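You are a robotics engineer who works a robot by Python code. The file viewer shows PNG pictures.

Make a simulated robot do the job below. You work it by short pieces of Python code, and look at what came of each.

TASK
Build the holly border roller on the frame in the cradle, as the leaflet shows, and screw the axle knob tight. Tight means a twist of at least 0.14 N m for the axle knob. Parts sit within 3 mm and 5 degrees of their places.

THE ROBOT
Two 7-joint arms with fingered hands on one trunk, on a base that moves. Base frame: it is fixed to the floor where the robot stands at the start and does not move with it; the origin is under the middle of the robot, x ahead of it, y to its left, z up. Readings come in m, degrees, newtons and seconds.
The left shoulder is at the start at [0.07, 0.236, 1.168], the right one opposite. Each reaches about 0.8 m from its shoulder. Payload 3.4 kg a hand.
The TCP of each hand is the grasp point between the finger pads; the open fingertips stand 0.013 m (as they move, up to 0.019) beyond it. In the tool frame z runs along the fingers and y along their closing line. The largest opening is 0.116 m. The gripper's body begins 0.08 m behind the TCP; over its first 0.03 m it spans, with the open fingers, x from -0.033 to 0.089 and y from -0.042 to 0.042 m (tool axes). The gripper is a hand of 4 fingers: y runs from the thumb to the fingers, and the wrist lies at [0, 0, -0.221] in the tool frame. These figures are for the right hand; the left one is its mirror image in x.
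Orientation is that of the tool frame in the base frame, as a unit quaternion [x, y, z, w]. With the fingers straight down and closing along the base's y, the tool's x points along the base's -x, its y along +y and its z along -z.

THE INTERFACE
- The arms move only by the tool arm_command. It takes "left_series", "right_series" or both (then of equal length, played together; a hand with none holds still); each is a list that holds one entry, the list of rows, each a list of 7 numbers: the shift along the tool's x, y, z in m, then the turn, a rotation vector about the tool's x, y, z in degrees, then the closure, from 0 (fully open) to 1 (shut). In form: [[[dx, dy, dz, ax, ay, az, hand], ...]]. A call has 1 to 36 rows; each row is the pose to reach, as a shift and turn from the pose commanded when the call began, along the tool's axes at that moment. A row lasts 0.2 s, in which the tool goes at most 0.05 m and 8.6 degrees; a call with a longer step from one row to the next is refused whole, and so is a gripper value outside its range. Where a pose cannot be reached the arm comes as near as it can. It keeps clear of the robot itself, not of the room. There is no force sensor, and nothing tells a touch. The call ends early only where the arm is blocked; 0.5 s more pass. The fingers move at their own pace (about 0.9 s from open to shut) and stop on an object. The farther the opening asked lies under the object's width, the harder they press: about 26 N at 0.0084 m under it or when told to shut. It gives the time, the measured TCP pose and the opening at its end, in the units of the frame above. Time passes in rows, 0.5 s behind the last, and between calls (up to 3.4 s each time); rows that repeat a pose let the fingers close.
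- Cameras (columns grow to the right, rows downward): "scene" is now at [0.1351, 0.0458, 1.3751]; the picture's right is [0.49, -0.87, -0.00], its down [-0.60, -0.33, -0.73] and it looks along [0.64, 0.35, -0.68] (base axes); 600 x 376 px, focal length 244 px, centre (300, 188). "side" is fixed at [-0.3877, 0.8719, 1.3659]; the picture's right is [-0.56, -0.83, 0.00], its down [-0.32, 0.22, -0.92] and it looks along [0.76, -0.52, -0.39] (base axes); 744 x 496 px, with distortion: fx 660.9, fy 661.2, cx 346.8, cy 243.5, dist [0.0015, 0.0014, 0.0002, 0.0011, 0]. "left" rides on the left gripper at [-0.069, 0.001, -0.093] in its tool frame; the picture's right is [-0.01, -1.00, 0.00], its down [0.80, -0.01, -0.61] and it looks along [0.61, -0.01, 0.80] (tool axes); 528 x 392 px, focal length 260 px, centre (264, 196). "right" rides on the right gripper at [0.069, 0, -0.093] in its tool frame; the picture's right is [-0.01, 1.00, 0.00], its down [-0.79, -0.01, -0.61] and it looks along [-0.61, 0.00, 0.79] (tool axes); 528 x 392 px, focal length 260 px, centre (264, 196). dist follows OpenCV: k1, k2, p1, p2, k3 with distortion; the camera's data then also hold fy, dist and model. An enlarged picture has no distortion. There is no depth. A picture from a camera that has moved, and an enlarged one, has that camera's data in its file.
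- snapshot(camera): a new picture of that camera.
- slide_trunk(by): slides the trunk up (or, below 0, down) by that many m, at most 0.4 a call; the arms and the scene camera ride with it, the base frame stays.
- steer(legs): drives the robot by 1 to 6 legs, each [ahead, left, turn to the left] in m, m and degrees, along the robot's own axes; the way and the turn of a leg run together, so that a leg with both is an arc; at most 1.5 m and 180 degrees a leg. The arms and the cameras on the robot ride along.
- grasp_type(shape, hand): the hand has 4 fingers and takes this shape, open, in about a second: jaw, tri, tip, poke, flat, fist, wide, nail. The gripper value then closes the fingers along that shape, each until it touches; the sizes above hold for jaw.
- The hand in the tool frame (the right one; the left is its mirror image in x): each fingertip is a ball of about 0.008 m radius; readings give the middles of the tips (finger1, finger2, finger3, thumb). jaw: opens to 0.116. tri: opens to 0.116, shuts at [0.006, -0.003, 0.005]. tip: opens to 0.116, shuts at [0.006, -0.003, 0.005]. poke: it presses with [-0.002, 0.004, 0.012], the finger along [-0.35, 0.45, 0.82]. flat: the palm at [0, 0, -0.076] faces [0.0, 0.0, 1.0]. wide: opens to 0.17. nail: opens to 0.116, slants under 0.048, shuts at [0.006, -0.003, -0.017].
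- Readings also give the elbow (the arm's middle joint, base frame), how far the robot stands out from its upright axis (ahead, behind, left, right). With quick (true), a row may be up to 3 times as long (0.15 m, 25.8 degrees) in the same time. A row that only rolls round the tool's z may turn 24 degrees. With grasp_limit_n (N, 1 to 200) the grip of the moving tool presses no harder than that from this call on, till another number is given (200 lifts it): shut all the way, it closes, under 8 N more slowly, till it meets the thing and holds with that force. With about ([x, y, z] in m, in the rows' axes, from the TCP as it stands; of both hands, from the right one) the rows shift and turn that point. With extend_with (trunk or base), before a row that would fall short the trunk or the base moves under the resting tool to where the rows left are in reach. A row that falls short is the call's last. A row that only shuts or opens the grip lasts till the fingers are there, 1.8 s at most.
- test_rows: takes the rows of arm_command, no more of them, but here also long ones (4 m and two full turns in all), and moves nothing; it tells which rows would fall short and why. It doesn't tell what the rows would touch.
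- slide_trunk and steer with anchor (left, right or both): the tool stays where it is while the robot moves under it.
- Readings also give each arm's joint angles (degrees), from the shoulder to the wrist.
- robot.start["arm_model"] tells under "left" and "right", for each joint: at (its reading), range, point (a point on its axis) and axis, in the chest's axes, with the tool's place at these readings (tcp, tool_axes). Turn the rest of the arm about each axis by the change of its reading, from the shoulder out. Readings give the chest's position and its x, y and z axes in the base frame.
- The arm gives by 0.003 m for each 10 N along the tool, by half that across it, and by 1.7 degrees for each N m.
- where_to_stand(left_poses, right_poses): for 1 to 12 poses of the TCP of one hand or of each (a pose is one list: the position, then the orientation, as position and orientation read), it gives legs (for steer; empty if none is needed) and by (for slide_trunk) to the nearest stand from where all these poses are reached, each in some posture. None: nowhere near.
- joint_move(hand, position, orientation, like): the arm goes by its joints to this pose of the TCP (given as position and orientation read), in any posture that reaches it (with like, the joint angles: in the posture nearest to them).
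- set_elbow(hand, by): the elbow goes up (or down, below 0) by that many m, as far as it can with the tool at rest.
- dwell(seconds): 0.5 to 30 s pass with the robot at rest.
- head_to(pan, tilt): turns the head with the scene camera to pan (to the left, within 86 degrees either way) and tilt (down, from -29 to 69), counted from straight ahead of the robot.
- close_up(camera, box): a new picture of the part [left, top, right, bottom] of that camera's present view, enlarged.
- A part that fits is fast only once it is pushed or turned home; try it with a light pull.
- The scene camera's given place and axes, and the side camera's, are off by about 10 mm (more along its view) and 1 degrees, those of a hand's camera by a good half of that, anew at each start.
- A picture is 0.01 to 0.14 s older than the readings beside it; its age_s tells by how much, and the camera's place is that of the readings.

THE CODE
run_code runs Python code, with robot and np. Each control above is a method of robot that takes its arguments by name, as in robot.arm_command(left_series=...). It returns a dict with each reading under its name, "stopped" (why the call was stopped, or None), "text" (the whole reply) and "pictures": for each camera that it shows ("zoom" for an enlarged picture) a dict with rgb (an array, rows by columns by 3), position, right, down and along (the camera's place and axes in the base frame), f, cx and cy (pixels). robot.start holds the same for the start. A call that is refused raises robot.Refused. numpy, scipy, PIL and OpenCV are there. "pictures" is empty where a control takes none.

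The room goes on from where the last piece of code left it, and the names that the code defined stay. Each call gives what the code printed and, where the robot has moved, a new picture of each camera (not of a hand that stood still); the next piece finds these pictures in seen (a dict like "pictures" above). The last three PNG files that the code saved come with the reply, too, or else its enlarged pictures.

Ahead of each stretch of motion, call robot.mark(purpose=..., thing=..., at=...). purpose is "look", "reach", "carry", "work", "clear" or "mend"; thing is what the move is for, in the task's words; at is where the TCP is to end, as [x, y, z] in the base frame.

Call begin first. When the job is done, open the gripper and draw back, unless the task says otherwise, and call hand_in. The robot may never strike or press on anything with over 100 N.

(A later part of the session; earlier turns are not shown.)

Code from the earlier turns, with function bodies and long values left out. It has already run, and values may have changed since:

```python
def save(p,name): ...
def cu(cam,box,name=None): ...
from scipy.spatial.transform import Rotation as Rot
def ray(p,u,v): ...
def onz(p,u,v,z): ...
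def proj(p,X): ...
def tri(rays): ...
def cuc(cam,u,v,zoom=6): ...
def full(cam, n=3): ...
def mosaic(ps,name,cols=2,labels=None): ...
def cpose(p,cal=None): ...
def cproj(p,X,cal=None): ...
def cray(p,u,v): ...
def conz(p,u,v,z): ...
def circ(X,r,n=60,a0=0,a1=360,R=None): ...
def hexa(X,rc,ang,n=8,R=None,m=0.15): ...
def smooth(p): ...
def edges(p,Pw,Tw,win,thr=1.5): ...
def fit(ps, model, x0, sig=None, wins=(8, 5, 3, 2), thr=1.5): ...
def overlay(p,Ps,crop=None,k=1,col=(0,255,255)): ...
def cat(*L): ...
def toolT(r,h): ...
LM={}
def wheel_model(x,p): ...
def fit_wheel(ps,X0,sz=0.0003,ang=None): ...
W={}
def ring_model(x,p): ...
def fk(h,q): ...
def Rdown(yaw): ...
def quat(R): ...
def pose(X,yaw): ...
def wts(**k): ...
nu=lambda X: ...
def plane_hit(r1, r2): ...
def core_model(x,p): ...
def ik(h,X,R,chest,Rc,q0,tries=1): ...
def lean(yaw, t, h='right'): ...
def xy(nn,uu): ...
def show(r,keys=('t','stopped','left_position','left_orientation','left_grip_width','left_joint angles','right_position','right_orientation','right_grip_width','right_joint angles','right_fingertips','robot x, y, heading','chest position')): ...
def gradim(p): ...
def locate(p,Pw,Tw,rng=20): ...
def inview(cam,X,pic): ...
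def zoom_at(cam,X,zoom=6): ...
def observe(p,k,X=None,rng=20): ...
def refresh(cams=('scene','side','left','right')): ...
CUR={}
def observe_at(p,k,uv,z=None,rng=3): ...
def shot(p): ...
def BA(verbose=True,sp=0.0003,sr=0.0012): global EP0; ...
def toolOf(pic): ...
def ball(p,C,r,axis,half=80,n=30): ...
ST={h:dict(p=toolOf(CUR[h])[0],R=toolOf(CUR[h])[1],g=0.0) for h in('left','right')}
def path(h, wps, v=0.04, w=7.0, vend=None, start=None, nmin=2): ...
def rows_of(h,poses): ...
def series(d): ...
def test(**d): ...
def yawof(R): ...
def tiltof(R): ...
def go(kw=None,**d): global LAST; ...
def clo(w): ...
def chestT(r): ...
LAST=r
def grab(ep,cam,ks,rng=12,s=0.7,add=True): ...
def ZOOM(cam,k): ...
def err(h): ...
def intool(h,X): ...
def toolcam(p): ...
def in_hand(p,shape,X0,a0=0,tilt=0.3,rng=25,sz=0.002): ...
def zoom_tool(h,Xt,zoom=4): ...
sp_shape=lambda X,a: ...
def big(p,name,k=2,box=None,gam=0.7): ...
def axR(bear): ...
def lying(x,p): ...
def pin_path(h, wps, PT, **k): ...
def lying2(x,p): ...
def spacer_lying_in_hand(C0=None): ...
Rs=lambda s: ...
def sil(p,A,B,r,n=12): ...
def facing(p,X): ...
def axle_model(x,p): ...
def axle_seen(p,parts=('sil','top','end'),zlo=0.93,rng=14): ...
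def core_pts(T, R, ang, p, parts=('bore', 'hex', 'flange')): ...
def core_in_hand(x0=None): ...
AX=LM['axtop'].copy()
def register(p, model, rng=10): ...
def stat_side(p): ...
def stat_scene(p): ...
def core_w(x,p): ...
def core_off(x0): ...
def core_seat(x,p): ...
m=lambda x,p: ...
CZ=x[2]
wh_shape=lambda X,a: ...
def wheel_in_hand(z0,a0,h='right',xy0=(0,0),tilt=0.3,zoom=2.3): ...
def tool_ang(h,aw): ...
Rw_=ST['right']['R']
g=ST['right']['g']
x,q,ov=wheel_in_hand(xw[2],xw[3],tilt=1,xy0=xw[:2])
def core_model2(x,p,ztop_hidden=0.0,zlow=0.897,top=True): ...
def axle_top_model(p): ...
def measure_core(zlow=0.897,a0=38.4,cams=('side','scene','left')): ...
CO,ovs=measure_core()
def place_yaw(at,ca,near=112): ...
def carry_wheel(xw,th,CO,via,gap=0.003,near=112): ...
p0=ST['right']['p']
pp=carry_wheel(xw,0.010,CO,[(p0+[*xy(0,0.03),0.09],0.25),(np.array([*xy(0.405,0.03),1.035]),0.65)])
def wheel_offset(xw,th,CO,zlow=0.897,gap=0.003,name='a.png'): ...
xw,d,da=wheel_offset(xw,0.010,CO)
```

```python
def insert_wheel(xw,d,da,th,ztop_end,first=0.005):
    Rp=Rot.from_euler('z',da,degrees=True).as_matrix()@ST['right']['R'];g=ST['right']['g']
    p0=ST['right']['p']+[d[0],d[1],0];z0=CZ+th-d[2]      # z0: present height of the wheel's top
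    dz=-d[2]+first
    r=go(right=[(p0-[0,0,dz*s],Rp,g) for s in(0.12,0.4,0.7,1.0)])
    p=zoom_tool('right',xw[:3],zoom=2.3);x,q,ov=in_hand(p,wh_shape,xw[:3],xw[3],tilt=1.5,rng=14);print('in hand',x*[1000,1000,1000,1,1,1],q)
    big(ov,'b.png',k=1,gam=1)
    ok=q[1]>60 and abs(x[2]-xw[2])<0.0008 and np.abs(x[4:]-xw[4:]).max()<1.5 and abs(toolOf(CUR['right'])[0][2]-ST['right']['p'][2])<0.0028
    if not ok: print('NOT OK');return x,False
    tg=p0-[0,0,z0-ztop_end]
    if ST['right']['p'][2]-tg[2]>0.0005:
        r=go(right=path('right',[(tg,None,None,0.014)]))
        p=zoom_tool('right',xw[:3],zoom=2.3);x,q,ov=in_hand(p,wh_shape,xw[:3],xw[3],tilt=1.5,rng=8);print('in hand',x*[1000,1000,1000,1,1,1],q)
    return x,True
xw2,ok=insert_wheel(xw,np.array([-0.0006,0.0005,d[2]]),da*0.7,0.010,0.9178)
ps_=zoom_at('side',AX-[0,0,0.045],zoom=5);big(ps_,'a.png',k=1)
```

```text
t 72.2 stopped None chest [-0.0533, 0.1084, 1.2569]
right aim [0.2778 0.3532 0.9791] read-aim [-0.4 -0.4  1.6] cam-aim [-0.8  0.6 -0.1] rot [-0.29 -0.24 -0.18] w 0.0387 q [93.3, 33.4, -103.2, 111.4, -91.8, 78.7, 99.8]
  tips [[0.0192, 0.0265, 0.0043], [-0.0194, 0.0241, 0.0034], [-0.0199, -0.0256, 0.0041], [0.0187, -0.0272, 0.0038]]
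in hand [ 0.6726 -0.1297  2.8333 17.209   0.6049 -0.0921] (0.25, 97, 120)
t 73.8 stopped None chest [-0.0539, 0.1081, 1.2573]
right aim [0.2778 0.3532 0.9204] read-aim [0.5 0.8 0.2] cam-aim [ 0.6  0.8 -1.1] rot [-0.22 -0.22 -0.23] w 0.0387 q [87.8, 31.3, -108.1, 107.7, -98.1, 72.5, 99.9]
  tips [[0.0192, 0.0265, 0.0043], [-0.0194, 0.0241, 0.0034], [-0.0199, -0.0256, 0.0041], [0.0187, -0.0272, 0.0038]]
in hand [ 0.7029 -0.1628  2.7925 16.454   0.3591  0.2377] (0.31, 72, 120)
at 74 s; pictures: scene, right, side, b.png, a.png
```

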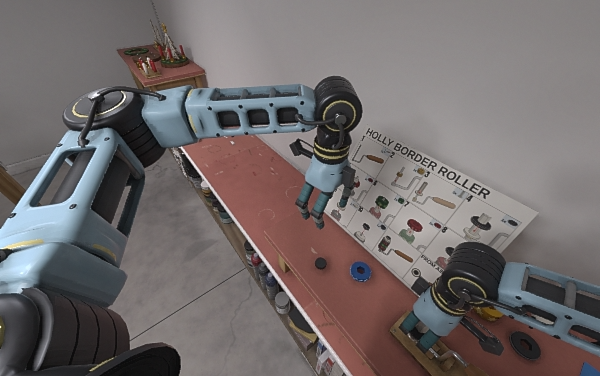

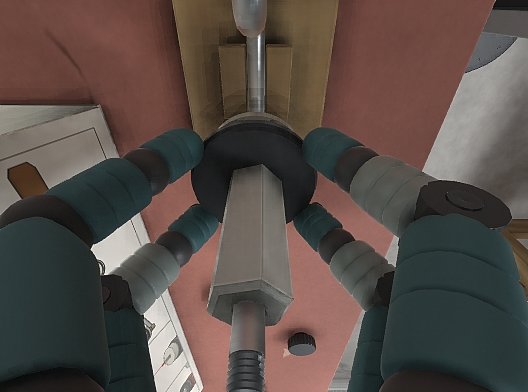

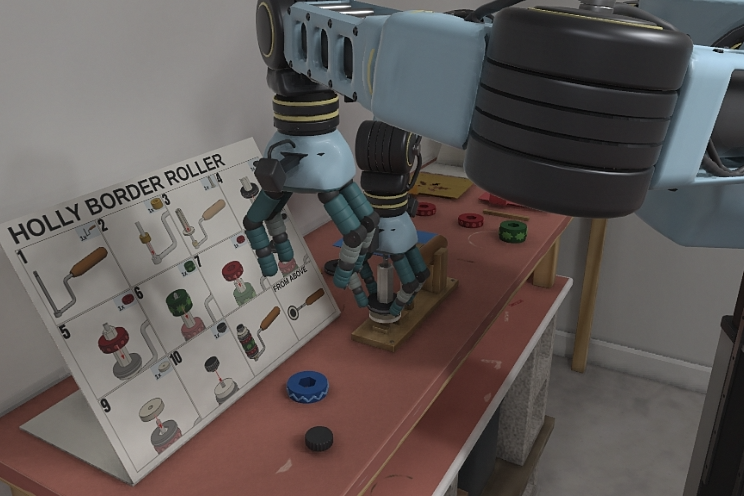

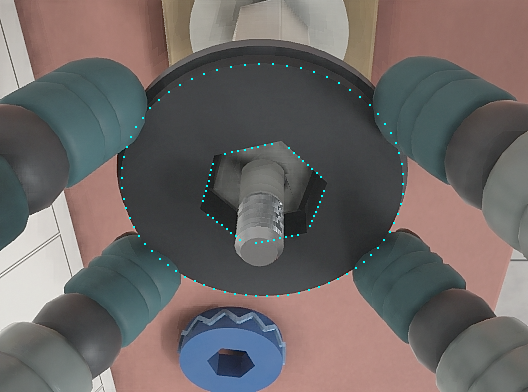

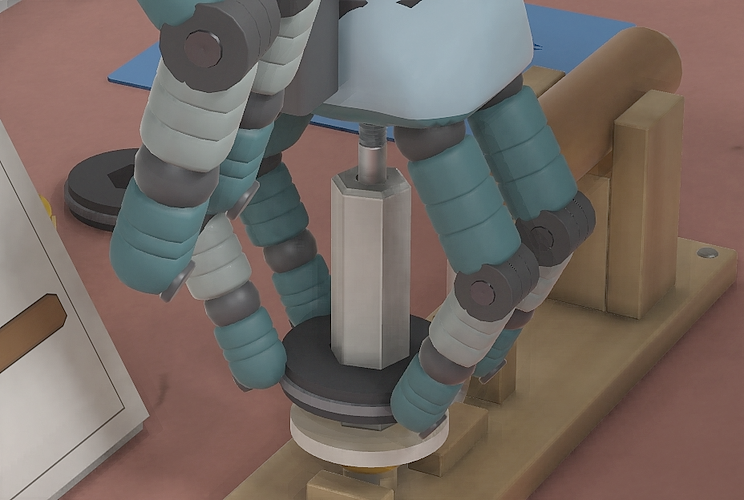

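```python
def release_and_reach(k,label,prev,yaw,hover=0.020,vias=None,wopen=0.056):
    p0=ST['right']['p'];R0_=ST['right']['R'];g=clo(wopen);X=LM[k];y0=yawof(R0_)%360
    robot.mark(purpose='clear',thing=prev,at=[float(p0[0]),float(p0[1]),1.01])
    go(right=[(p0,R0_,g)])
    robot.mark(purpose='reach',thing=label,at=[float(X[0]),float(X[1]),0.873])
    tg=np.array([X[0],X[1],X[2]+hover]);a=np.array([p0[0],p0[1],max(0.985,p0[2]+0.03)]);b=np.array([*(p0[:2]+xy(0.004,-0.07)),1.03])
    if vias is None: vias=[(np.array([*(0.22*b[:2]+0.78*tg[:2]),1.0]),0.8)]
    pp=path('right',[(a,None,None,0.028),(b,Rdown(y0+(yaw-y0)*0.12),None)]+[(v,Rdown(y0+(yaw-y0)*s),None) for v,s in vias]+[(tg+[0,0,0.035],Rdown(yaw),None,0.035),(tg,Rdown(yaw),None,0.018)])
    t=robot.test_rows(**series(dict(right=pp)))['text'];print(len(pp),t[:200])
    assert t.startswith('every row')
    go(right=pp)
    x,q,ov=wheel_in_hand(toolOf(CUR['right'])[0][2]-X[2],tool_ang('right',W[k][5]));print('in hand',x*[1000,1000,1000,1,1,1],q,'kin z',ST['right']['p'][2]-X[2]);big(ov,'b.png',k=1,gam=1)
    return x
def stack_view(zs,name='a.png'):
    ps_=zoom_at('side',AX-[0,0,0.055],zoom=5);a0=facing(ps_,AX)
    mosaic([overlay(ps_,np.vstack([circ([AX[0],AX[1],z],0.0256,24,a0-90,a0+90)[0] for z in zs]+[circ(AX,0.003,12)[0]]))],name,1)
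xw=release_and_reach('red1','first red wheel','first black wheel',75)
refresh(('left',));stack_view([0.8964,0.9064])
CO,ovs=measure_core(a0=CO[2]);mosaic(ovs,'c.png',3)
```

```text
t 74.9 stopped None chest [-0.0539, 0.1081, 1.2573]
right aim [0.2778 0.3532 0.9204] read-aim [0.6 0.9 0.2] cam-aim [ 0.7  0.8 -1. ] rot [-0.16 -0.24 -0.25] w 0.0557 q [87.8, 31.3, -108.2, 107.8, -98.2, 72.5, 100.0]
  tips [[0.0184, 0.0359, 0.0042], [-0.019, 0.036, 0.0041], [-0.0191, -0.0358, 0.0037], [0.0187, -0.0358, 0.004]]
20 every row is in reach
right fingertips at the last pose, as now bent (base frame): [[0.488, -0.073, 0.89], [0.498, -0.036, 0.89], [0.568, -0.055, 0.89], [0.558, -0.092, 0.89]]
t 80.1 stopped None chest [-0.0544, 0.1066, 1.2554]
right aim [ 0.5281 -0.0639  0.8938] read-aim [ 0.   0.4 -0.5] cam-aim [ 1.1  2.1 -1. ] rot [-0.02 -0.17  0.2 ] w 0.0557 q [95.3, 112.4, -118.6, 106.4, -99.2, 67.8, 58.8]
  tips [[0.0184, 0.0359, 0.0042], [-0.019, 0.036, 0.0041], [-0.0191, -0.0358, 0.0037], [0.0187, -0.0358, 0.004]]
in hand [ 0.5167  0.8204 19.3637 15.5311  0.0046  0.0083] (0.19, 117, 120) kin z 0.019999999999999907
reg side -1.78 0.5 39 40
reg scene 1.6 0.54 32 40
reg left -0.27 -0.15 34 40
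core [ 0.2789  0.352  38.9831] (0.59, 211, 342) [0.1209 0.3962]
at 80 s; pictures: scene, right, side, b.png, a.png, c.png
```

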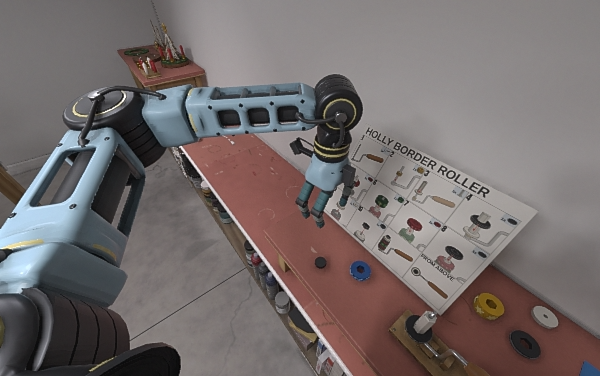

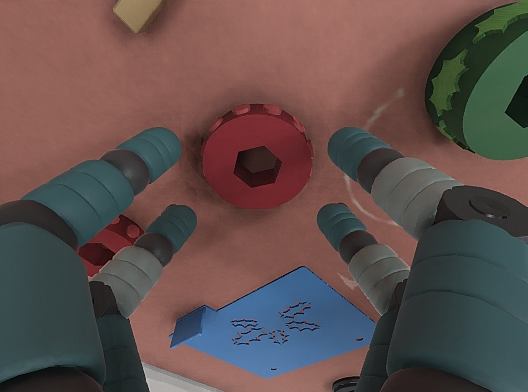

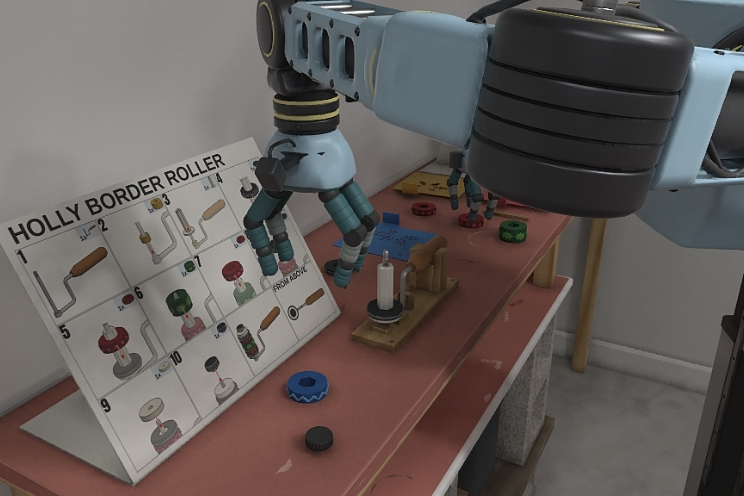

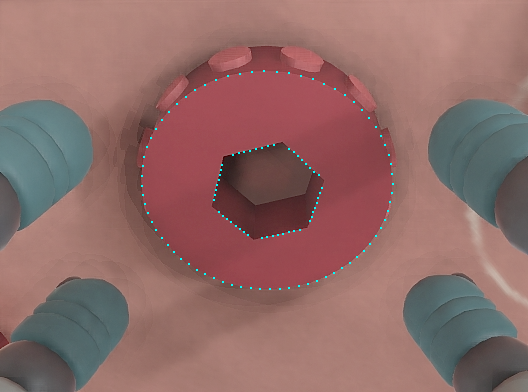

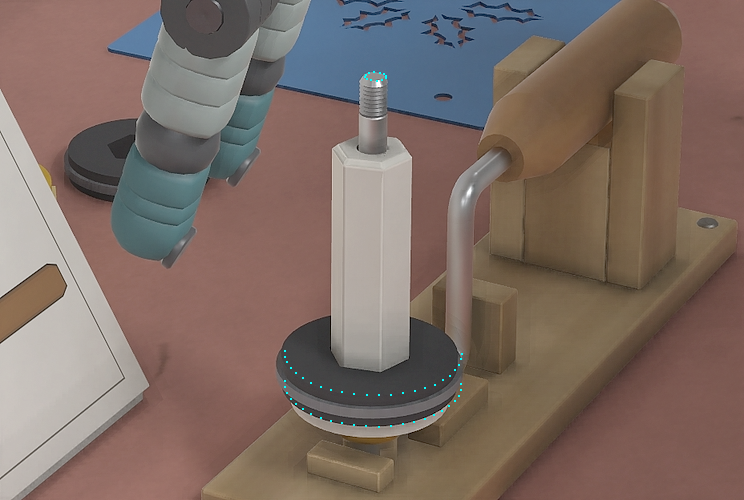

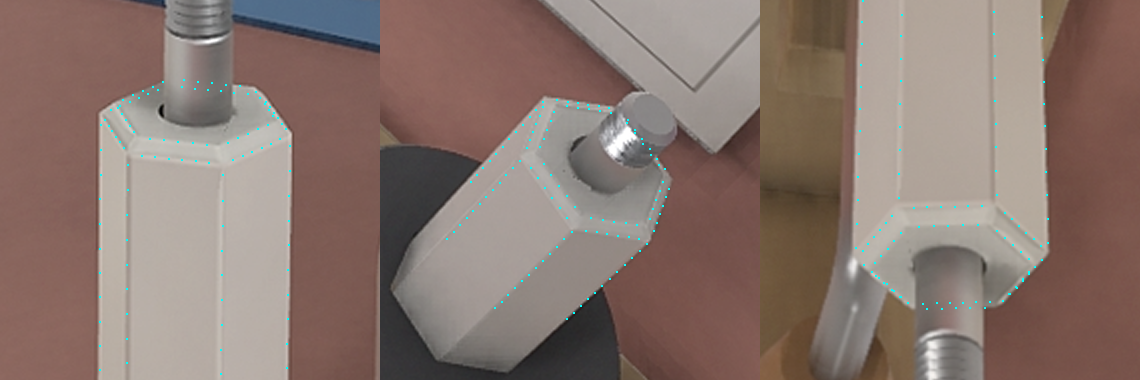

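```python
AX=AX+0.00035*np.array([0.56,0.83,0]);CO[:2]+=0.00035*np.array([0.56,0.83]);LM['axtop']=AX.copy()
def grip_wheel(xw,ztop,force=8,wask=0.031):
    Rw_=ST['right']['R'];tg=ST['right']['p']+Rw_@np.array([xw[0],xw[1]+0.0002,xw[2]+0.0002-ztop])
    pp=path('right',[(tg,None,None,0.008)])
    go(kw=dict(grasp_limit_n=force),right=pp+[(tg,Rw_,clo(wask))])
    x,q,ov=wheel_in_hand(ztop,xw[3],tilt=1);print('in hand',x*[1000,1000,1000,1,1,1],q);big(ov,'b.png',k=1,gam=1)
    return x,q
xw,q=grip_wheel(xw,-0.0008)
assert q[1]>70 and np.abs(xw[4:]).max()<1.5 and 0.033<LAST['right_grip_width']<0.046
robot.mark(purpose='carry',thing='first red wheel',at=[AX[0],AX[1],0.921])
p0=ST['right']['p']
pp=carry_wheel(xw,0.014,CO,[(p0+[0,0,0.02],0.0),(p0+[*xy(-0.005,0.05),0.10],0.25),(np.array([*xy(0.41,0.0),1.035]),0.65)])
t=robot.test_rows(**series(dict(right=pp)))['text'];print(len(pp),t[:100]);assert t.startswith('every row')
r=go(right=pp)
xw,d,da=wheel_offset(xw,0.014,CO,zlow=0.907)
```

```text
t 82.0 stopped None chest [-0.0545, 0.1058, 1.2597]
right aim [ 0.5269 -0.0642  0.8734] read-aim [-0.4  0.1 -0. ] cam-aim [ 1.   0.3 -0.4] rot [ 0.12 -0.04  0.12] w 0.0382 q [98.6, 111.0, -125.5, 104.1, -100.5, 64.2, 58.9]
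  tips [[0.0188, 0.0264, 0.0044], [-0.0189, 0.027, 0.0033], [-0.0186, -0.0257, 0.0037], [0.0191, -0.0261, 0.0039]]
in hand [-0.7282  0.5537 -1.3015 16.6933  0.0654  0.3571] (0.21, 118, 120)
yaw 75.00000000000001 -> 115.67641393835095
22 every row is in reach
right fingertips at the last pose, as now bent (base frame): [[0.265, 0.323, 0
t 87.7 stopped None chest [-0.0544, 0.1073, 1.2562]
right aim [0.2799 0.3519 0.9871] read-aim [-0.8 -0.7 -0.5] cam-aim [-0.4  0.9  0.2] rot [-0.14 -0.06 -0.17] w 0.0381 q [94.8, 34.1, -103.4, 111.9, -90.4, 78.6, 99.4]
  tips [[0.0188, 0.0264, 0.0044], [-0.0189, 0.027, 0.0033], [-0.0186, -0.0257, 0.0037], [0.0182, -0.0249, 0.0042]]
in hand [-0.8326  0.3292 -1.3326 16.8136  0.3151  0.1586] (0.24, 117, 120)
tilt [-0.41  0.15] kin offset [ 0.22 -1.1  -3.21] angle 0.29
reg side -0.43 0.64 63 78
reg left -5.12 2.36 54 78
axle in hand cam [ 11.3 -13.8] (0.55, 10, 24) 1.03
side+left [-0.39  0.34 -2.27] (0.38, 177, 220)
all [-0.44  0.4  -2.23] (0.48, 198, 340)
at 88 s; pictures: scene, right, side, b.png, a.png
```

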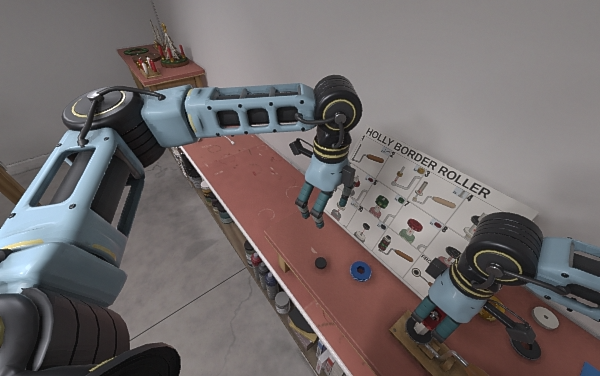

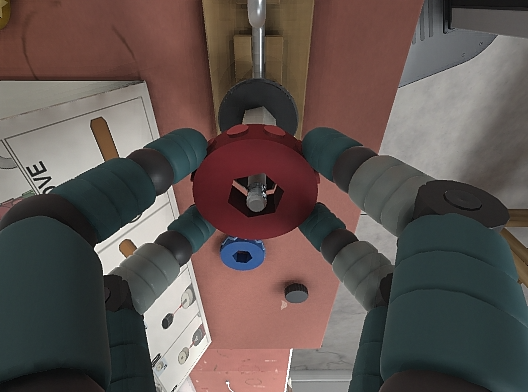

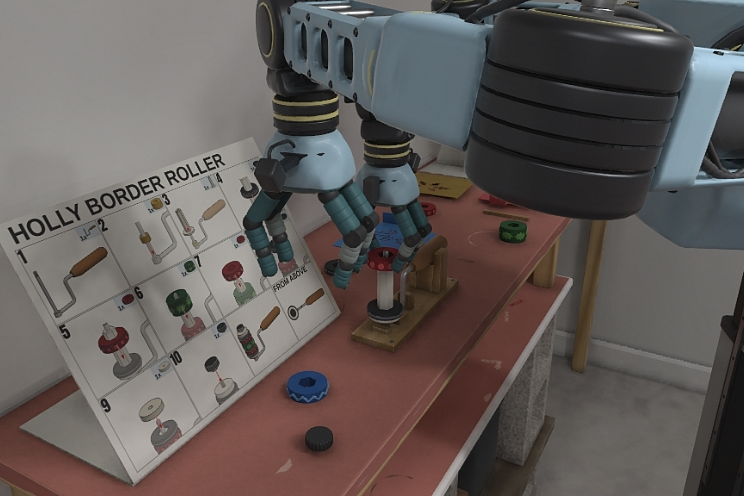

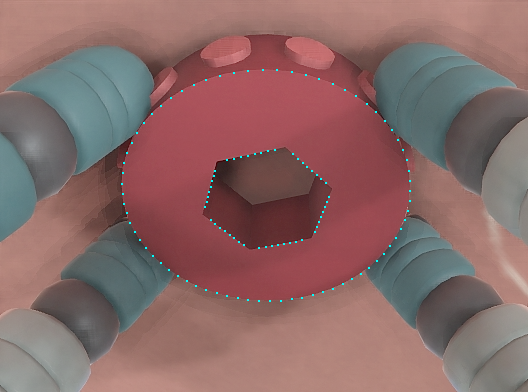

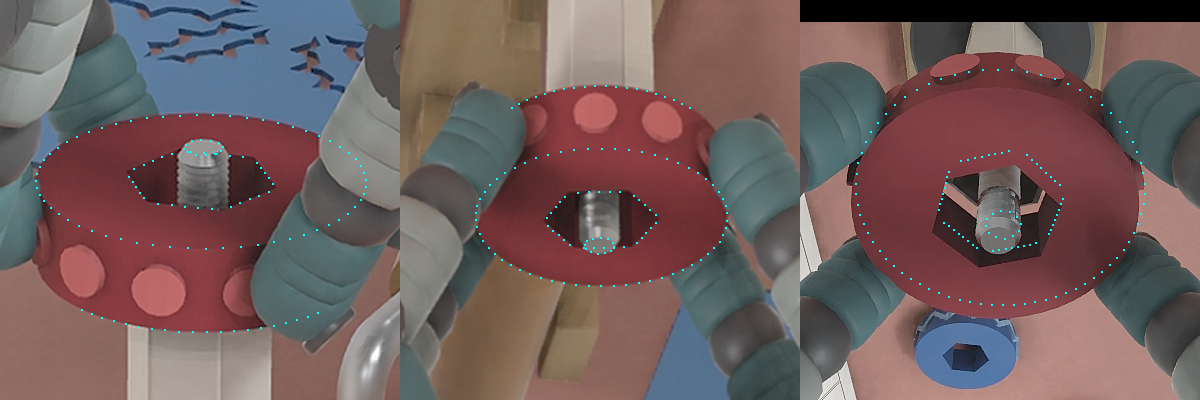

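```python
def axle_tip(pa,X0,rng=22):
    def m(x,p=pa):
        T=np.array([x[0],x[1],X0[2]]);a0=facing(pa,T)
        return cat(circ(T,0.003,30),circ(T-[0,0,0.0009],0.00385,14,a0+100,a0+260),sil(pa,T-[0,0,0.002],T-[0,0,0.008],0.0039,5))
    sh=locate(pa,*m(X0),rng=rng);X1=conz(pa,*(cproj(pa,X0)+sh),X0[2])
    x,q=fit([pa],m,X1[:2],[.001,.001],wins=(3,2),thr=0.8);return np.array([*x,X0[2]]),q,m(x)[0]
pa=zoom_at('right',AX,zoom=6);A1,q,pts=axle_tip(pa,AX,rng=30);print(A1,q,(cproj(pa,A1)-cproj(pa,AX)))
pt,Rt=toolOf(CUR['right']);Ww=pt+Rt@xw[:3]
for dz in(0,-0.0005,-0.001):
    A2=conz(pa,*cproj(pa,A1),AX[2]-dz);print('if wheel is lower by',-dz,'offset',((A2+[*(CO[:2]-AX[:2]),0]-Ww)*1000).round(2))
mosaic([overlay(pa,pts,k=2)],'a.png',1)
```

```text
[0.278  0.3541 0.9934] (0.51, 35, 54) [-0.3302 28.4398]
if wheel is lower by 0 offset [-0.75  1.11  4.73]
if wheel is lower by 0.0005 offset [-0.59  0.73  5.23]
if wheel is lower by 0.001 offset [-0.43  0.35  5.73]
at 88 s; pictures: a.png
```

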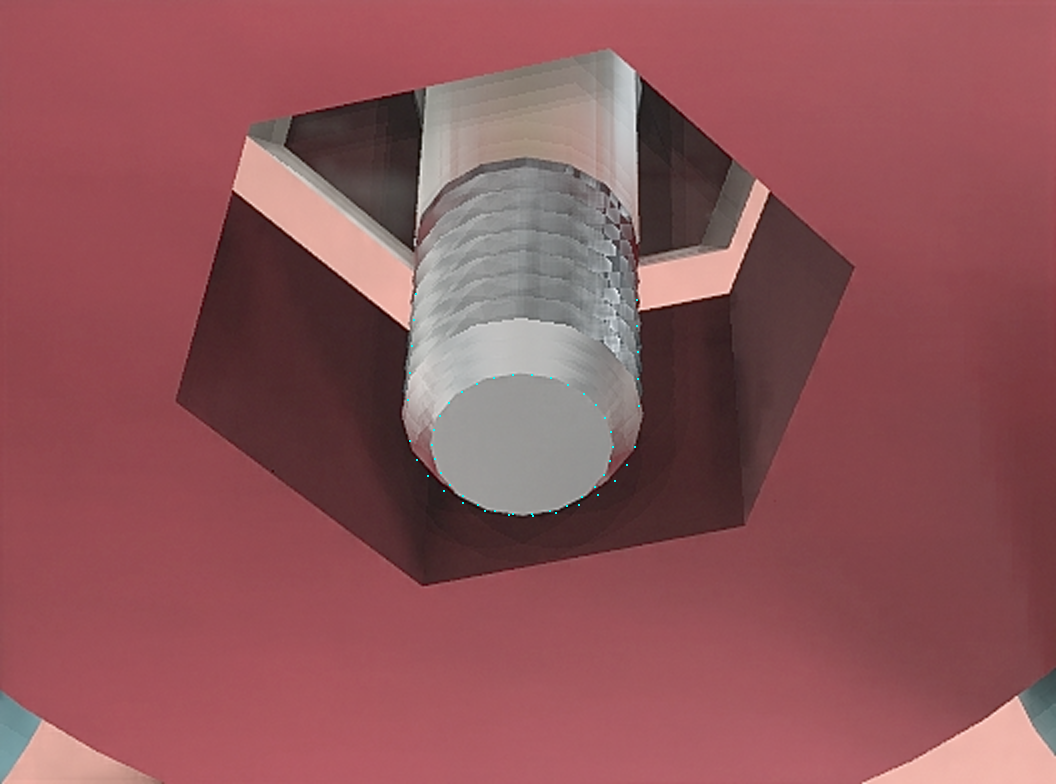

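```python
xw2,ok=insert_wheel(xw,np.array([-0.00042,0.00036,-0.00225]),da*0.7,0.014,0.9216)
assert ok and abs(xw2[2]-xw[2])<0.001
W['green'][5]=15.3
print('green',nu(LM['green']))
xw=release_and_reach('green','green wheel','first red wheel',91,hover=0.020)
refresh(('left',));stack_view([0.8964,0.9064,0.9204])
CO,ovs=measure_core(a0=CO[2],zlow=0.921);mosaic(ovs,'c.png',3)
```

```text
t 89.1 stopped None chest [-0.0545, 0.1073, 1.2562]
right aim [0.2795 0.3522 0.9799] read-aim [ 0.1 -0.8  0.2] cam-aim [ 0.3  0.4 -0.5] rot [-0.09 -0.08 -0.31] w 0.0382 q [94.0, 33.8, -103.9, 111.5, -91.3, 78.0, 99.5]
  tips [[0.0188, 0.0264, 0.0044], [-0.0189, 0.027, 0.0033], [-0.0186, -0.0257, 0.0037], [0.0182, -0.0249, 0.0042]]
in hand [-0.8358  0.3223 -1.3539 17.0339  0.249   0.2463] (0.22, 112, 120)
t 91.0 stopped None chest [-0.0546, 0.1073, 1.2562]
right aim [0.2795 0.3522 0.921 ] read-aim [ 0.1 -0.1  1.2] cam-aim [-0.6 -1.   0.4] rot [-0.16 -0.07 -0.35] w 0.0382 q [87.9, 32.0, -107.9, 108.1, -97.9, 72.6, 99.6]
  tips [[0.0188, 0.0264, 0.0044], [-0.0189, 0.027, 0.0033], [-0.0186, -0.0257, 0.0037], [0.0182, -0.0249, 0.0042]]
in hand [-0.8583  0.3663 -1.3414 16.2381  0.3004  0.2024] (0.23, 81, 120)
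green [ 0.3542 -0.2419  0.8877]
t 92.1 stopped None chest [-0.0545, 0.1073, 1.2562]
right aim [0.2795 0.3522 0.921 ] read-aim [ 0.3 -0.   1.4] cam-aim [-0.3 -0.8  0.7] rot [-0.13 -0.08 -0.35] w 0.056 q [87.9, 32.0, -107.9, 108.1, -97.9, 72.6, 99.7]
  tips [[0.0187, 0.0362, 0.0037], [-0.019, 0.036, 0.0053], [-0.0192, -0.0362, 0.0042], [0.0186, -0.0365, 0.0044]]
19 right hand would fall short: row 11, 12, 13 (row 11: joint 4 at its end (1 is at the shoulder); short by 0.037 m and 2.0 degrees; another posture of the arm reaches the last pose; with extend_with the
Traceback (most recent call last):
  File "code58", line 6, in <module>
    xw=release_and_reach('green','green wheel','first red wheel',91,hover=0.020)
  File "code55", line 11, in release_and_reach
    assert t.startswith('every row')
           ~~~~~~~~~~~~^^^^^^^^^^^^^
AssertionError
at 92 s; pictures: scene, right, side, b.png
```

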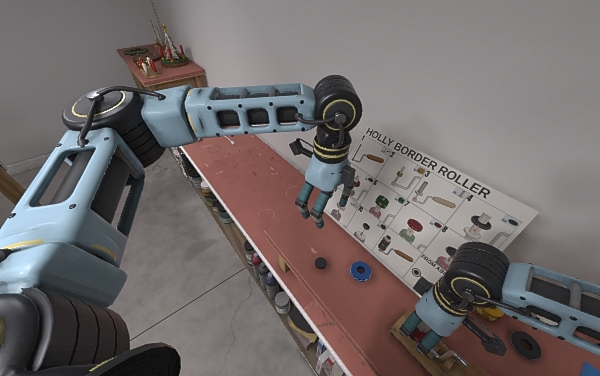

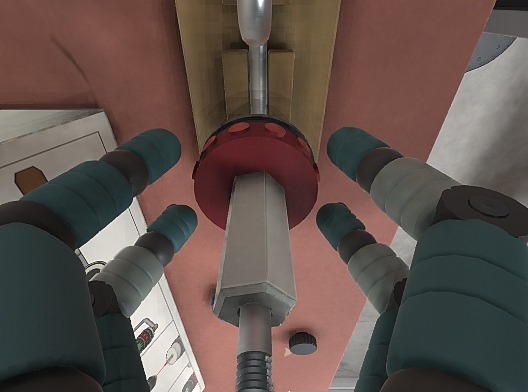

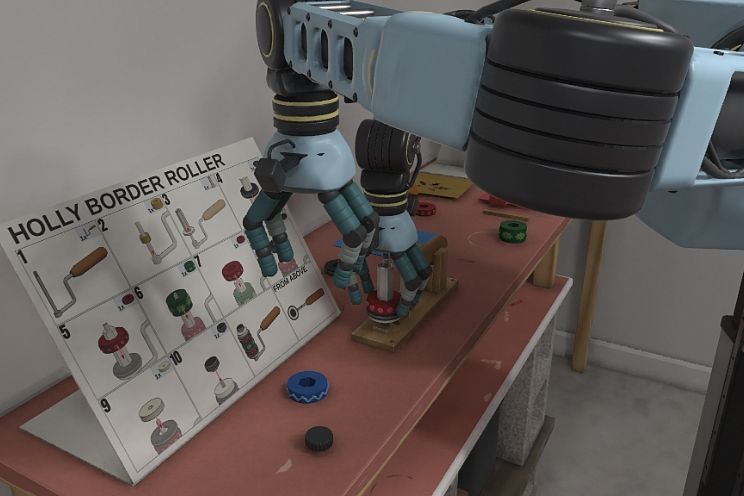

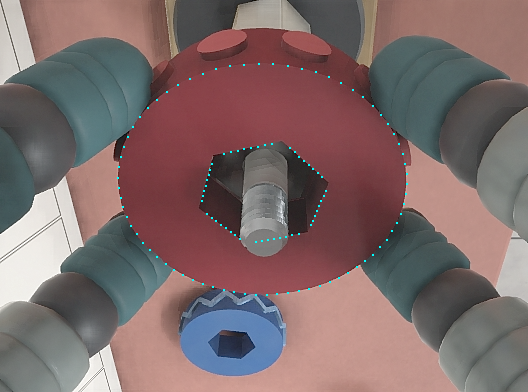

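```python
def reach_wheel(k,label,yaw,vias,hover=0.020,zg=0.873):
    p0=ST['right']['p'];X=LM[k];y0=yawof(ST['right']['R'])%360
    robot.mark(purpose='reach',thing=label,at=[float(X[0]),float(X[1]),zg])
    tg=np.array([X[0],X[1],X[2]+hover]);a=np.array([p0[0],p0[1],max(0.985,p0[2]+0.03)]);b=np.array([*(p0[:2]+xy(0.004,-0.07)),1.03])
    pp=path('right',[(a,None,None,0.028),(b,Rdown(y0+(yaw-y0)*0.12),None)]+[(v,Rdown(y0+(yaw-y0)*s),None) for v,s in vias]+[(tg+[0,0,0.03],Rdown(yaw),None,0.035),(tg,Rdown(yaw),None,0.018)])
    t=robot.test_rows(**series(dict(right=pp)))['text'];print(len(pp),t[:200])
    assert t.startswith('every row')
    go(right=pp)
    x,q,ov=wheel_in_hand(toolOf(CUR['right'])[0][2]-X[2],tool_ang('right',W[k][5]));print('in hand',x*[1000,1000,1000,1,1,1],q,'kin z',ST['right']['p'][2]-X[2]);big(ov,'b.png',k=1,gam=1)
    return x
def release(prev,w=0.056):
    p0=ST['right']['p'];robot.mark(purpose='clear',thing=prev,at=[float(p0[0]),float(p0[1]),1.01]);go(right=[(p0,ST['right']['R'],clo(w))])
xw=reach_wheel('green','green wheel',91,[(np.array([*xy(0.43,-0.06),1.015]),0.55),(np.array([*xy(0.395,-0.20),0.97]),0.9)],zg=0.879)
refresh(('left',));stack_view([0.8964,0.9064,0.9204])
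CO,ovs=measure_core(a0=CO[2],zlow=0.921);mosaic(ovs,'c.png',3)
```

```text
19 every row is in reach
right fingertips at the last pose, as now bent (base frame): [[0.387, -0.093, 0.904], [0.386, -0.055, 0.903], [0.458, -0.054, 0.904], [0.459, -0.092, 0.904]]
t 96.8 stopped None chest [-0.0541, 0.1067, 1.2605]
right aim [ 0.4225 -0.0736  0.9077] read-aim [ 0.2 -0.4  1.7] cam-aim [ 1.7  0.9 -0. ] rot [ 0.06 -0.2   0.09] w 0.056 q [93.7, 133.0, -119.3, 130.2, -109.9, 71.6, 47.6]
  tips [[0.0187, 0.0362, 0.0037], [-0.019, 0.036, 0.0053], [-0.0192, -0.0362, 0.0042], [0.0186, -0.0365, 0.0044]]
in hand [-1.0517  1.039  20.8158 15.8432 -0.0137  0.0914] (0.22, 116, 120) kin z 0.020000000000000018
reg side -0.49 0.41 40 40
reg scene 1.8 1.64 29 40
reg left 4.64 -3.73 34 40
core [ 0.2794  0.3522 39.1233] (0.62, 210, 342) [0.4405 0.2812]
at 97 s; pictures: scene, right, side, b.png, a.png, c.png
```

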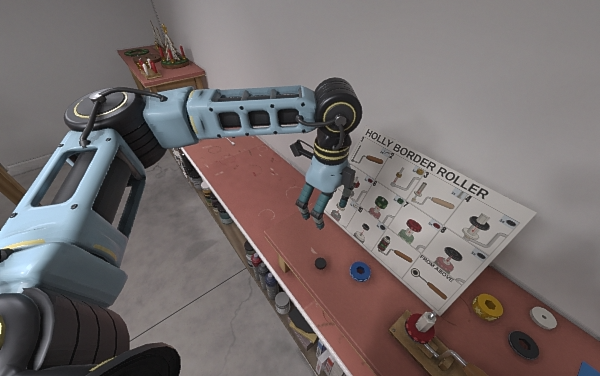

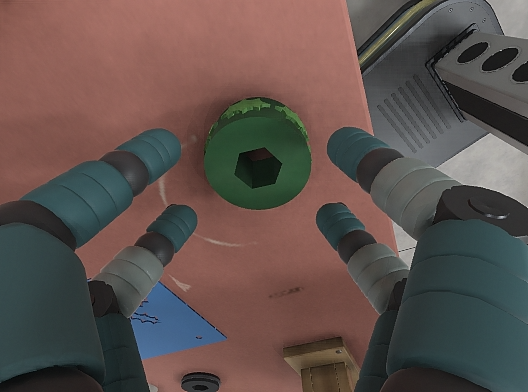

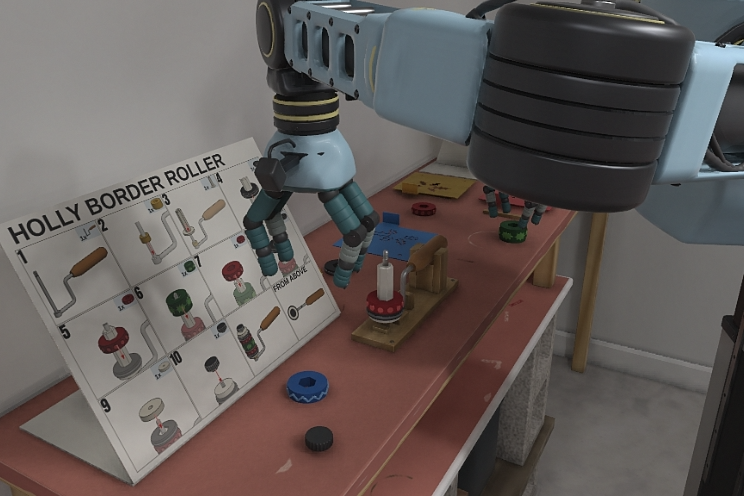

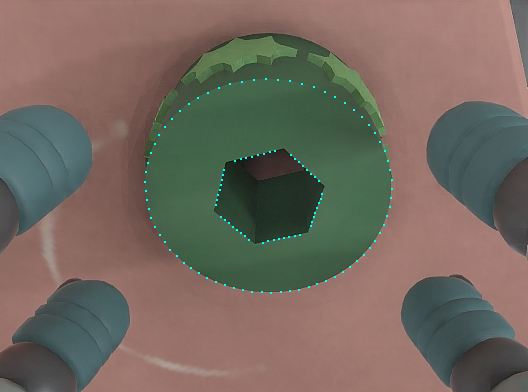

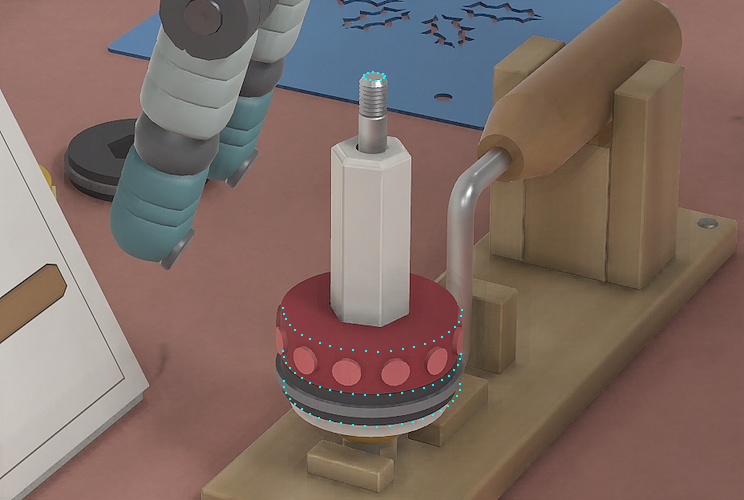

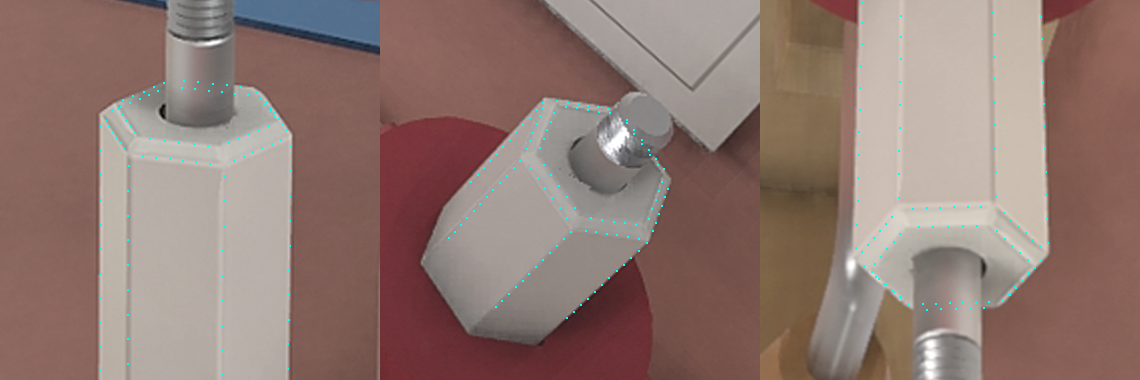

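```python
def rim_model(c,zs):
    def m(p):
        a0=facing(p,AX);return cat(*[circ([c[0],c[1],c[2]-dz],0.0256,30,a0-(100 if dz==0 else 60),a0+(100 if dz==0 else 60)) for dz in zs])
    return m
def make_ref(z,zs):
    qs=[register(zoom_at(c,np.array([AX[0],AX[1],0.955]),zoom=5 if c=='side' else 4),axle_top_model,rng=6) for c in('side','left','scene')]
    x,q=fit(qs,lambda x,p:rim_model(x,zs)(p),[CO[0],CO[1],z],[.001,.001,.001],wins=(4,3,2));print('ref',x,q);return rim_model(x,zs),x
REF,xr=make_ref(0.9204,[0,0.014])
def wheel_offset2(xw,th,CO,REF,name='a.png'):
    refresh(('left',))
    p=zoom_tool('right',xw[:3],zoom=2.2)
    x,q,ov=in_hand(p,wh_shape,xw[:3],xw[3],tilt=1,rng=8);print('in hand',x*[1000,1000,1000,1,1,1],q)
    pt,Rt=toolOf(CUR['right']);Ww=pt+Rt@x[:3];aw=(yawof(Rt)+180-x[3]);da=(CO[2]-aw+30)%60-30
    Rt2=Rt@Rot.from_rotvec(np.radians([x[4],x[5],0])).as_matrix();up=-Rt2[:,2];T=np.array([CO[0],CO[1],CZ+th])
    print('tilt',np.degrees(up[:2]).round(2),'kin offset',((T-Ww)*1000).round(2),'angle',round(da,2))
    qs=[register(zoom_at(c,np.array([AX[0],AX[1],0.962]),zoom=4.6 if c=='side' else 3.6),REF,rng=8) for c in('side','left','scene')]
    def m(y,p_):
        X=y[:3];a0=facing(p_,X);return cat(circ(X,0.0256,60),hexa(X,0.012,aw,5),circ(X-up*th,0.0256,20,a0-45,a0+45))
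    y,q1=fit(qs[:2],m,Ww,[.002,.002,.002],wins=(6,4,3,2));print('side+left',((T-y)*1000).round(2),q1)
    y,q1=fit(qs,m,y,[.002,.002,.002],wins=(3,2));print('with scene',((T-y)*1000).round(2),q1)
    mosaic([overlay(p_,np.vstack([m(y,p_)[0],REF(p_)[0]]),crop=230,k=1.3) for p_ in qs],name,3)
    return x,T-y+np.array([up[0],up[1],0])*th,da
xw,q=grip_wheel(xw,-0.006,force=9)
assert q[1]>70 and np.abs(xw[4:]).max()<1.5 and 0.033<LAST['right_grip_width']<0.046
robot.mark(purpose='carry',thing='green wheel',at=[AX[0],AX[1],0.943])
p0=ST['right']['p']
pp=carry_wheel(xw,0.028,CO,[(p0+[0,0,0.02],0.0),(np.array([*xy(0.40,-0.19),0.97]),0.2),(np.array([*xy(0.43,-0.02),1.04]),0.6)])
t=robot.test_rows(**series(dict(right=pp)))['text'];print(len(pp),t[:200]);assert t.startswith('every row')
r=go(right=pp)
xw,d,da=wheel_offset2(xw,0.028,CO,REF);print(d*1000)
```

```text
reg side -0.41 0.34 40 40
reg left 3.37 -2.38 32 40
reg scene 0.98 0.96 27 40
ref [0.2795 0.3521 0.9207] (0.31, 142, 180)
t 99.2 stopped None chest [-0.0542, 0.1062, 1.2563]
right aim [ 0.4213 -0.0726  0.8806] read-aim [ 0.4 -0.7  0.9] cam-aim [-0.5  0.4 -0.7] rot [ 0.12 -0.07  0.07] w 0.0396 q [93.9, 130.4, -124.4, 128.0, -112.7, 67.2, 49.5]
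  tips [[0.0191, 0.0267, 0.0037], [-0.019, 0.0254, 0.004], [-0.0183, -0.0261, 0.0036], [0.0187, -0.0276, 0.0035]]
in hand [ 0.59   -0.1066 -7.962  17.3625 -0.2772 -0.2125] (0.23, 118, 120)
yaw 90.99999999999999 -> 116.48582073225126
21 every row is in reach
right fingertips at the last pose, as now bent (base frame): [[0.263, 0.324, 0.991], [0.247, 0.358, 0.991], [0.294, 0.381, 0.991], [0.312, 0.348, 0.991]]
t 104.7 stopped None chest [-0.0548, 0.1084, 1.2564]
right aim [0.2791 0.3526 0.9945] read-aim [0.  0.3 0.4] cam-aim [ 1.2  0.3 -0.2] rot [ 0.02 -0.   -0.03] w 0.0395 q [96.8, 33.9, -104.0, 111.9, -88.6, 78.3, 98.3]
  tips [[0.0191, 0.0267, 0.0037], [-0.019, 0.0254, 0.004], [-0.0183, -0.0261, 0.0036], [0.0187, -0.0276, 0.0035]]
in hand [ 0.5022 -0.1035 -7.8352 17.5098 -0.3068 -0.4961] (0.24, 118, 120)
tilt [ 0.49 -0.32] kin offset [-1.12 -0.37 -2.72] angle 0.18
reg side -0.62 0.22 49 60
reg left -0.66 -9.14 37 60
reg scene 1.02 1.14 43 60
side+left [-3.11  1.26 -1.54] (0.48, 93, 220)
with scene [-3.19  1.34 -1.47] (0.69, 121, 330)
[-2.9468  1.1805 -1.4747]
at 105 s; pictures: scene, right, side, b.png, a.png
```

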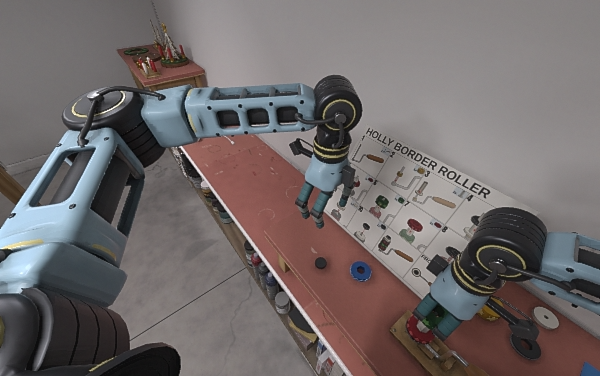

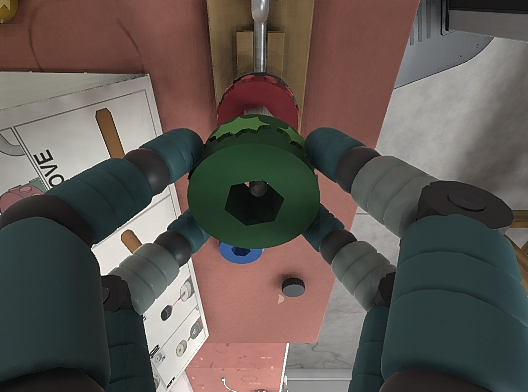

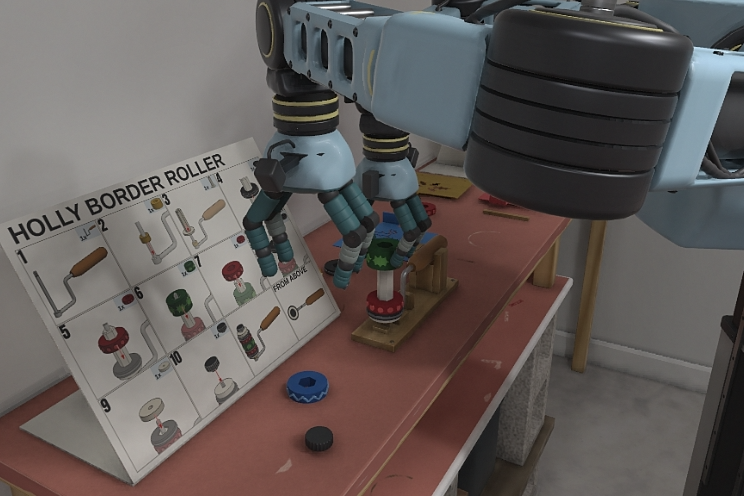

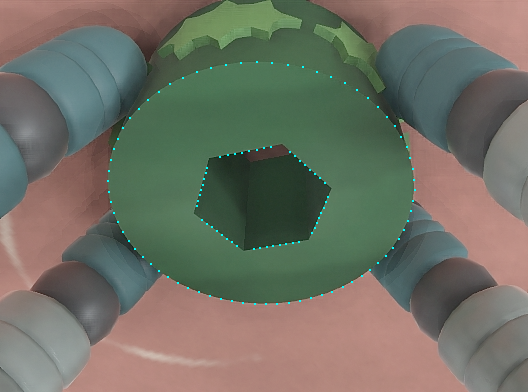

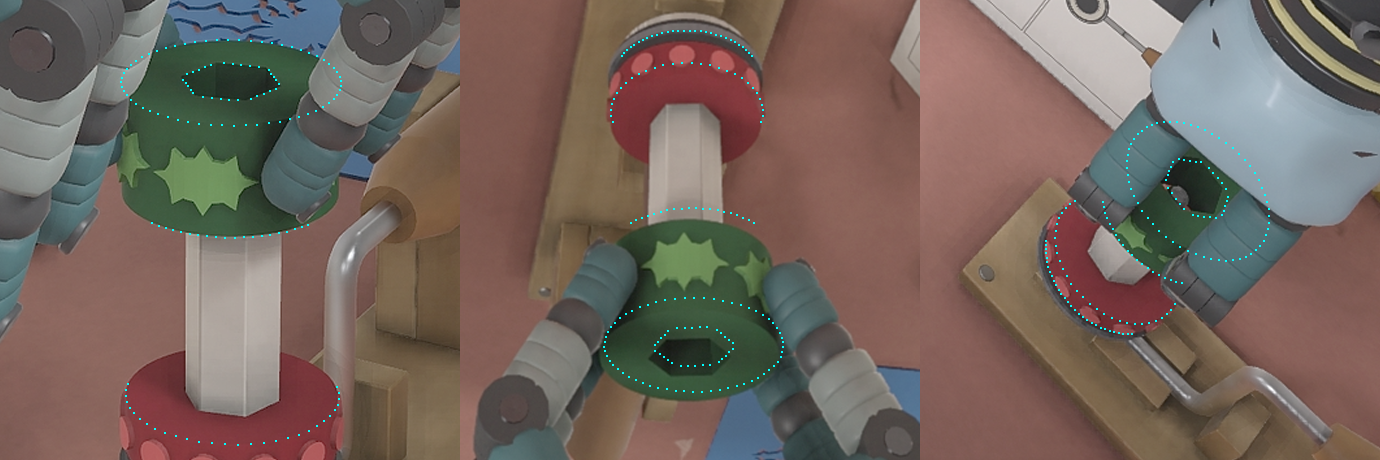

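```python
def ref_full(xr,zs):
    def m(p):
        T=np.array([xr[0],xr[1],xr[2]]);a0=facing(p,AX)
        return cat(rim_model(xr,zs)(p),circ(T,0.0256,10,a0+100,a0+135),circ(T,0.0256,10,a0-135,a0-100),hexa(T,0.0118,CO[2],6),core_model2([xr[0],xr[1],CO[2]],p,ztop_hidden=0.02,zlow=xr[2],top=False))
    return m
REF=ref_full(xr,[0,0.014])
xw,d,da=wheel_offset2(xw,0.028,CO,REF);print(d*1000)
pa=zoom_at('right',AX,zoom=6);A1,q,pts=axle_tip(pa,AX,rng=30);print(A1,q,(cproj(pa,A1)-cproj(pa,AX)))
pt,Rt=toolOf(CUR['right']);Ww=pt+Rt@xw[:3]
for dz in(0.0005,0,-0.0005,-0.001):
    A2=conz(pa,*cproj(pa,A1),AX[2]-dz);print('gap',round((Ww[2]+dz-0.028-CZ)*1000,2),'offset',((A2+[*(CO[:2]-AX[:2]),0]-Ww)*1000).round(2))
mosaic([overlay(pa,pts,k=1.5)],'b.png',1)
```

```text
in hand [ 0.5234 -0.1005 -7.8549 17.4473 -0.2844 -0.49  ] (0.24, 117, 120)
tilt [ 0.47 -0.33] kin offset [-1.12 -0.35 -2.74] angle 0.12
reg side -0.49 0.52 124 164
reg left -1.57 -0.68 111 164
reg scene 0.76 1.26 96 164
side+left [-2.37  1.21 -1.88] (0.47, 152, 220)
with scene [-2.27  0.97 -2.02] (0.57, 190, 330)
[-2.037   0.811  -2.0161]
[0.2792 0.3519 0.9934] (0.4, 37, 54) [-3.2877 -0.4911]
gap 3.24 offset [-1.05  0.04 -9.3 ]
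gap 2.74 offset [-0.9  -0.29 -8.8 ]
gap 2.24 offset [-0.75 -0.62 -8.3 ]
gap 1.74 offset [-0.6  -0.96 -7.8 ]
at 105 s; pictures: a.png, b.png
```

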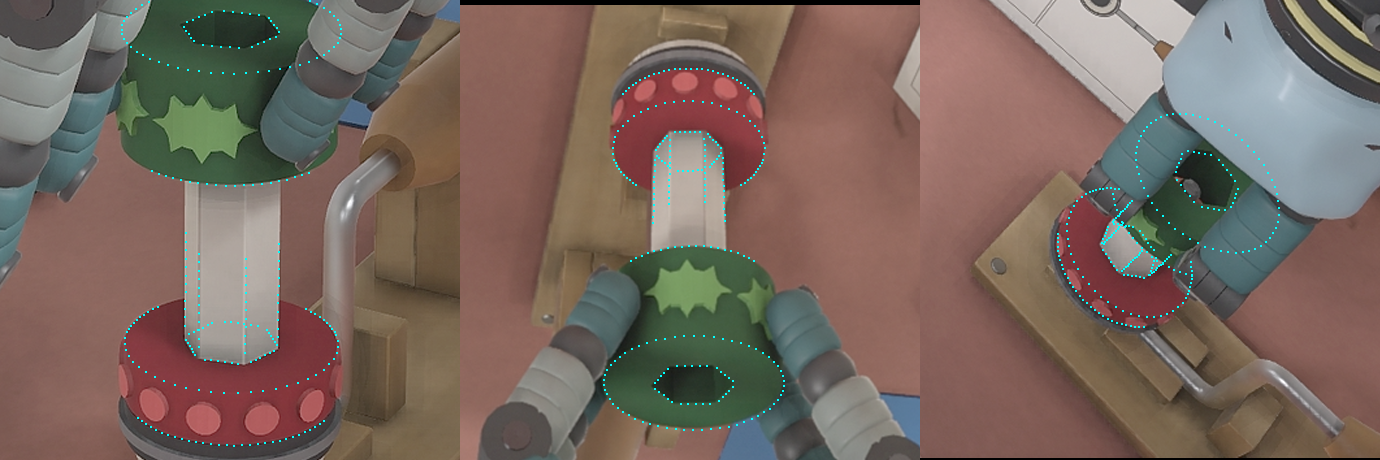

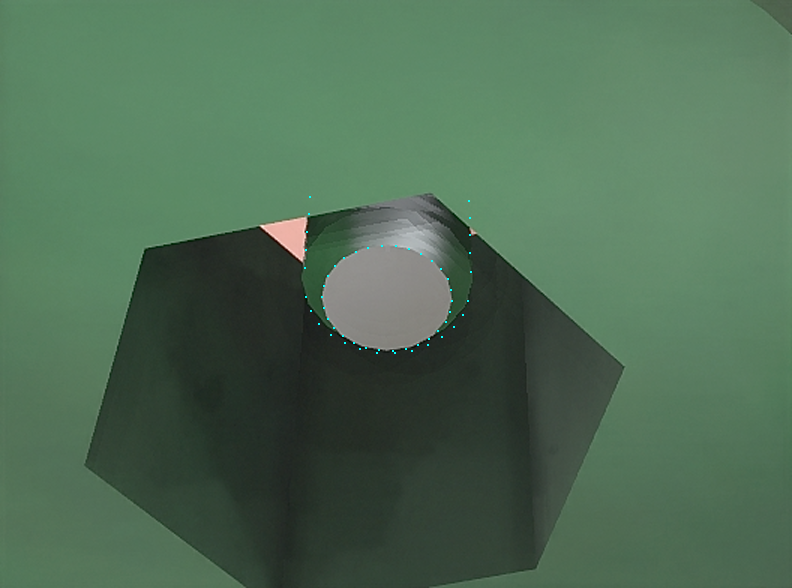

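```python
xw2,ok=insert_wheel(xw,np.array([-0.0008,-0.00005,-0.0028]),da*0.7,0.028,0.9492)
stack_view([0.8964,0.9064,0.9204,0.9484])
```

```text
t 105.8 stopped None chest [-0.0548, 0.1084, 1.2564]
right aim [0.2783 0.3526 0.9867] read-aim [ 0.8 -0.7  0.2] cam-aim [ 0.5  0.5 -1. ] rot [ 0.01  0.07 -0.22] w 0.0395 q [95.9, 33.7, -104.6, 111.7, -89.6, 77.6, 98.6]
  tips [[0.0191, 0.0267, 0.0037], [-0.019, 0.0254, 0.004], [-0.0183, -0.0261, 0.0036], [0.0187, -0.0276, 0.0035]]
in hand [ 0.5388 -0.1073 -7.8834 17.2971 -0.3023 -0.4533] (0.23, 118, 120)
t 107.3 stopped None chest [-0.0551, 0.1081, 1.2565]
right aim [0.2783 0.3526 0.9414] read-aim [ 0.6 -0.8 -0.5] cam-aim [ 1.1  0.4 -1.2] rot [-0.01  0.   -0.11] w 0.0395 q [91.1, 32.2, -107.8, 109.4, -95.0, 73.4, 99.0]
  tips [[0.0191, 0.0267, 0.0037], [-0.019, 0.0254, 0.004], [-0.0183, -0.0261, 0.0036], [0.0187, -0.0276, 0.0035]]
in hand [ 0.4798 -0.0723 -8.0756 17.8106 -0.1902  0.0168] (0.25, 85, 120)
at 107 s; pictures: scene, right, side, b.png, a.png
```

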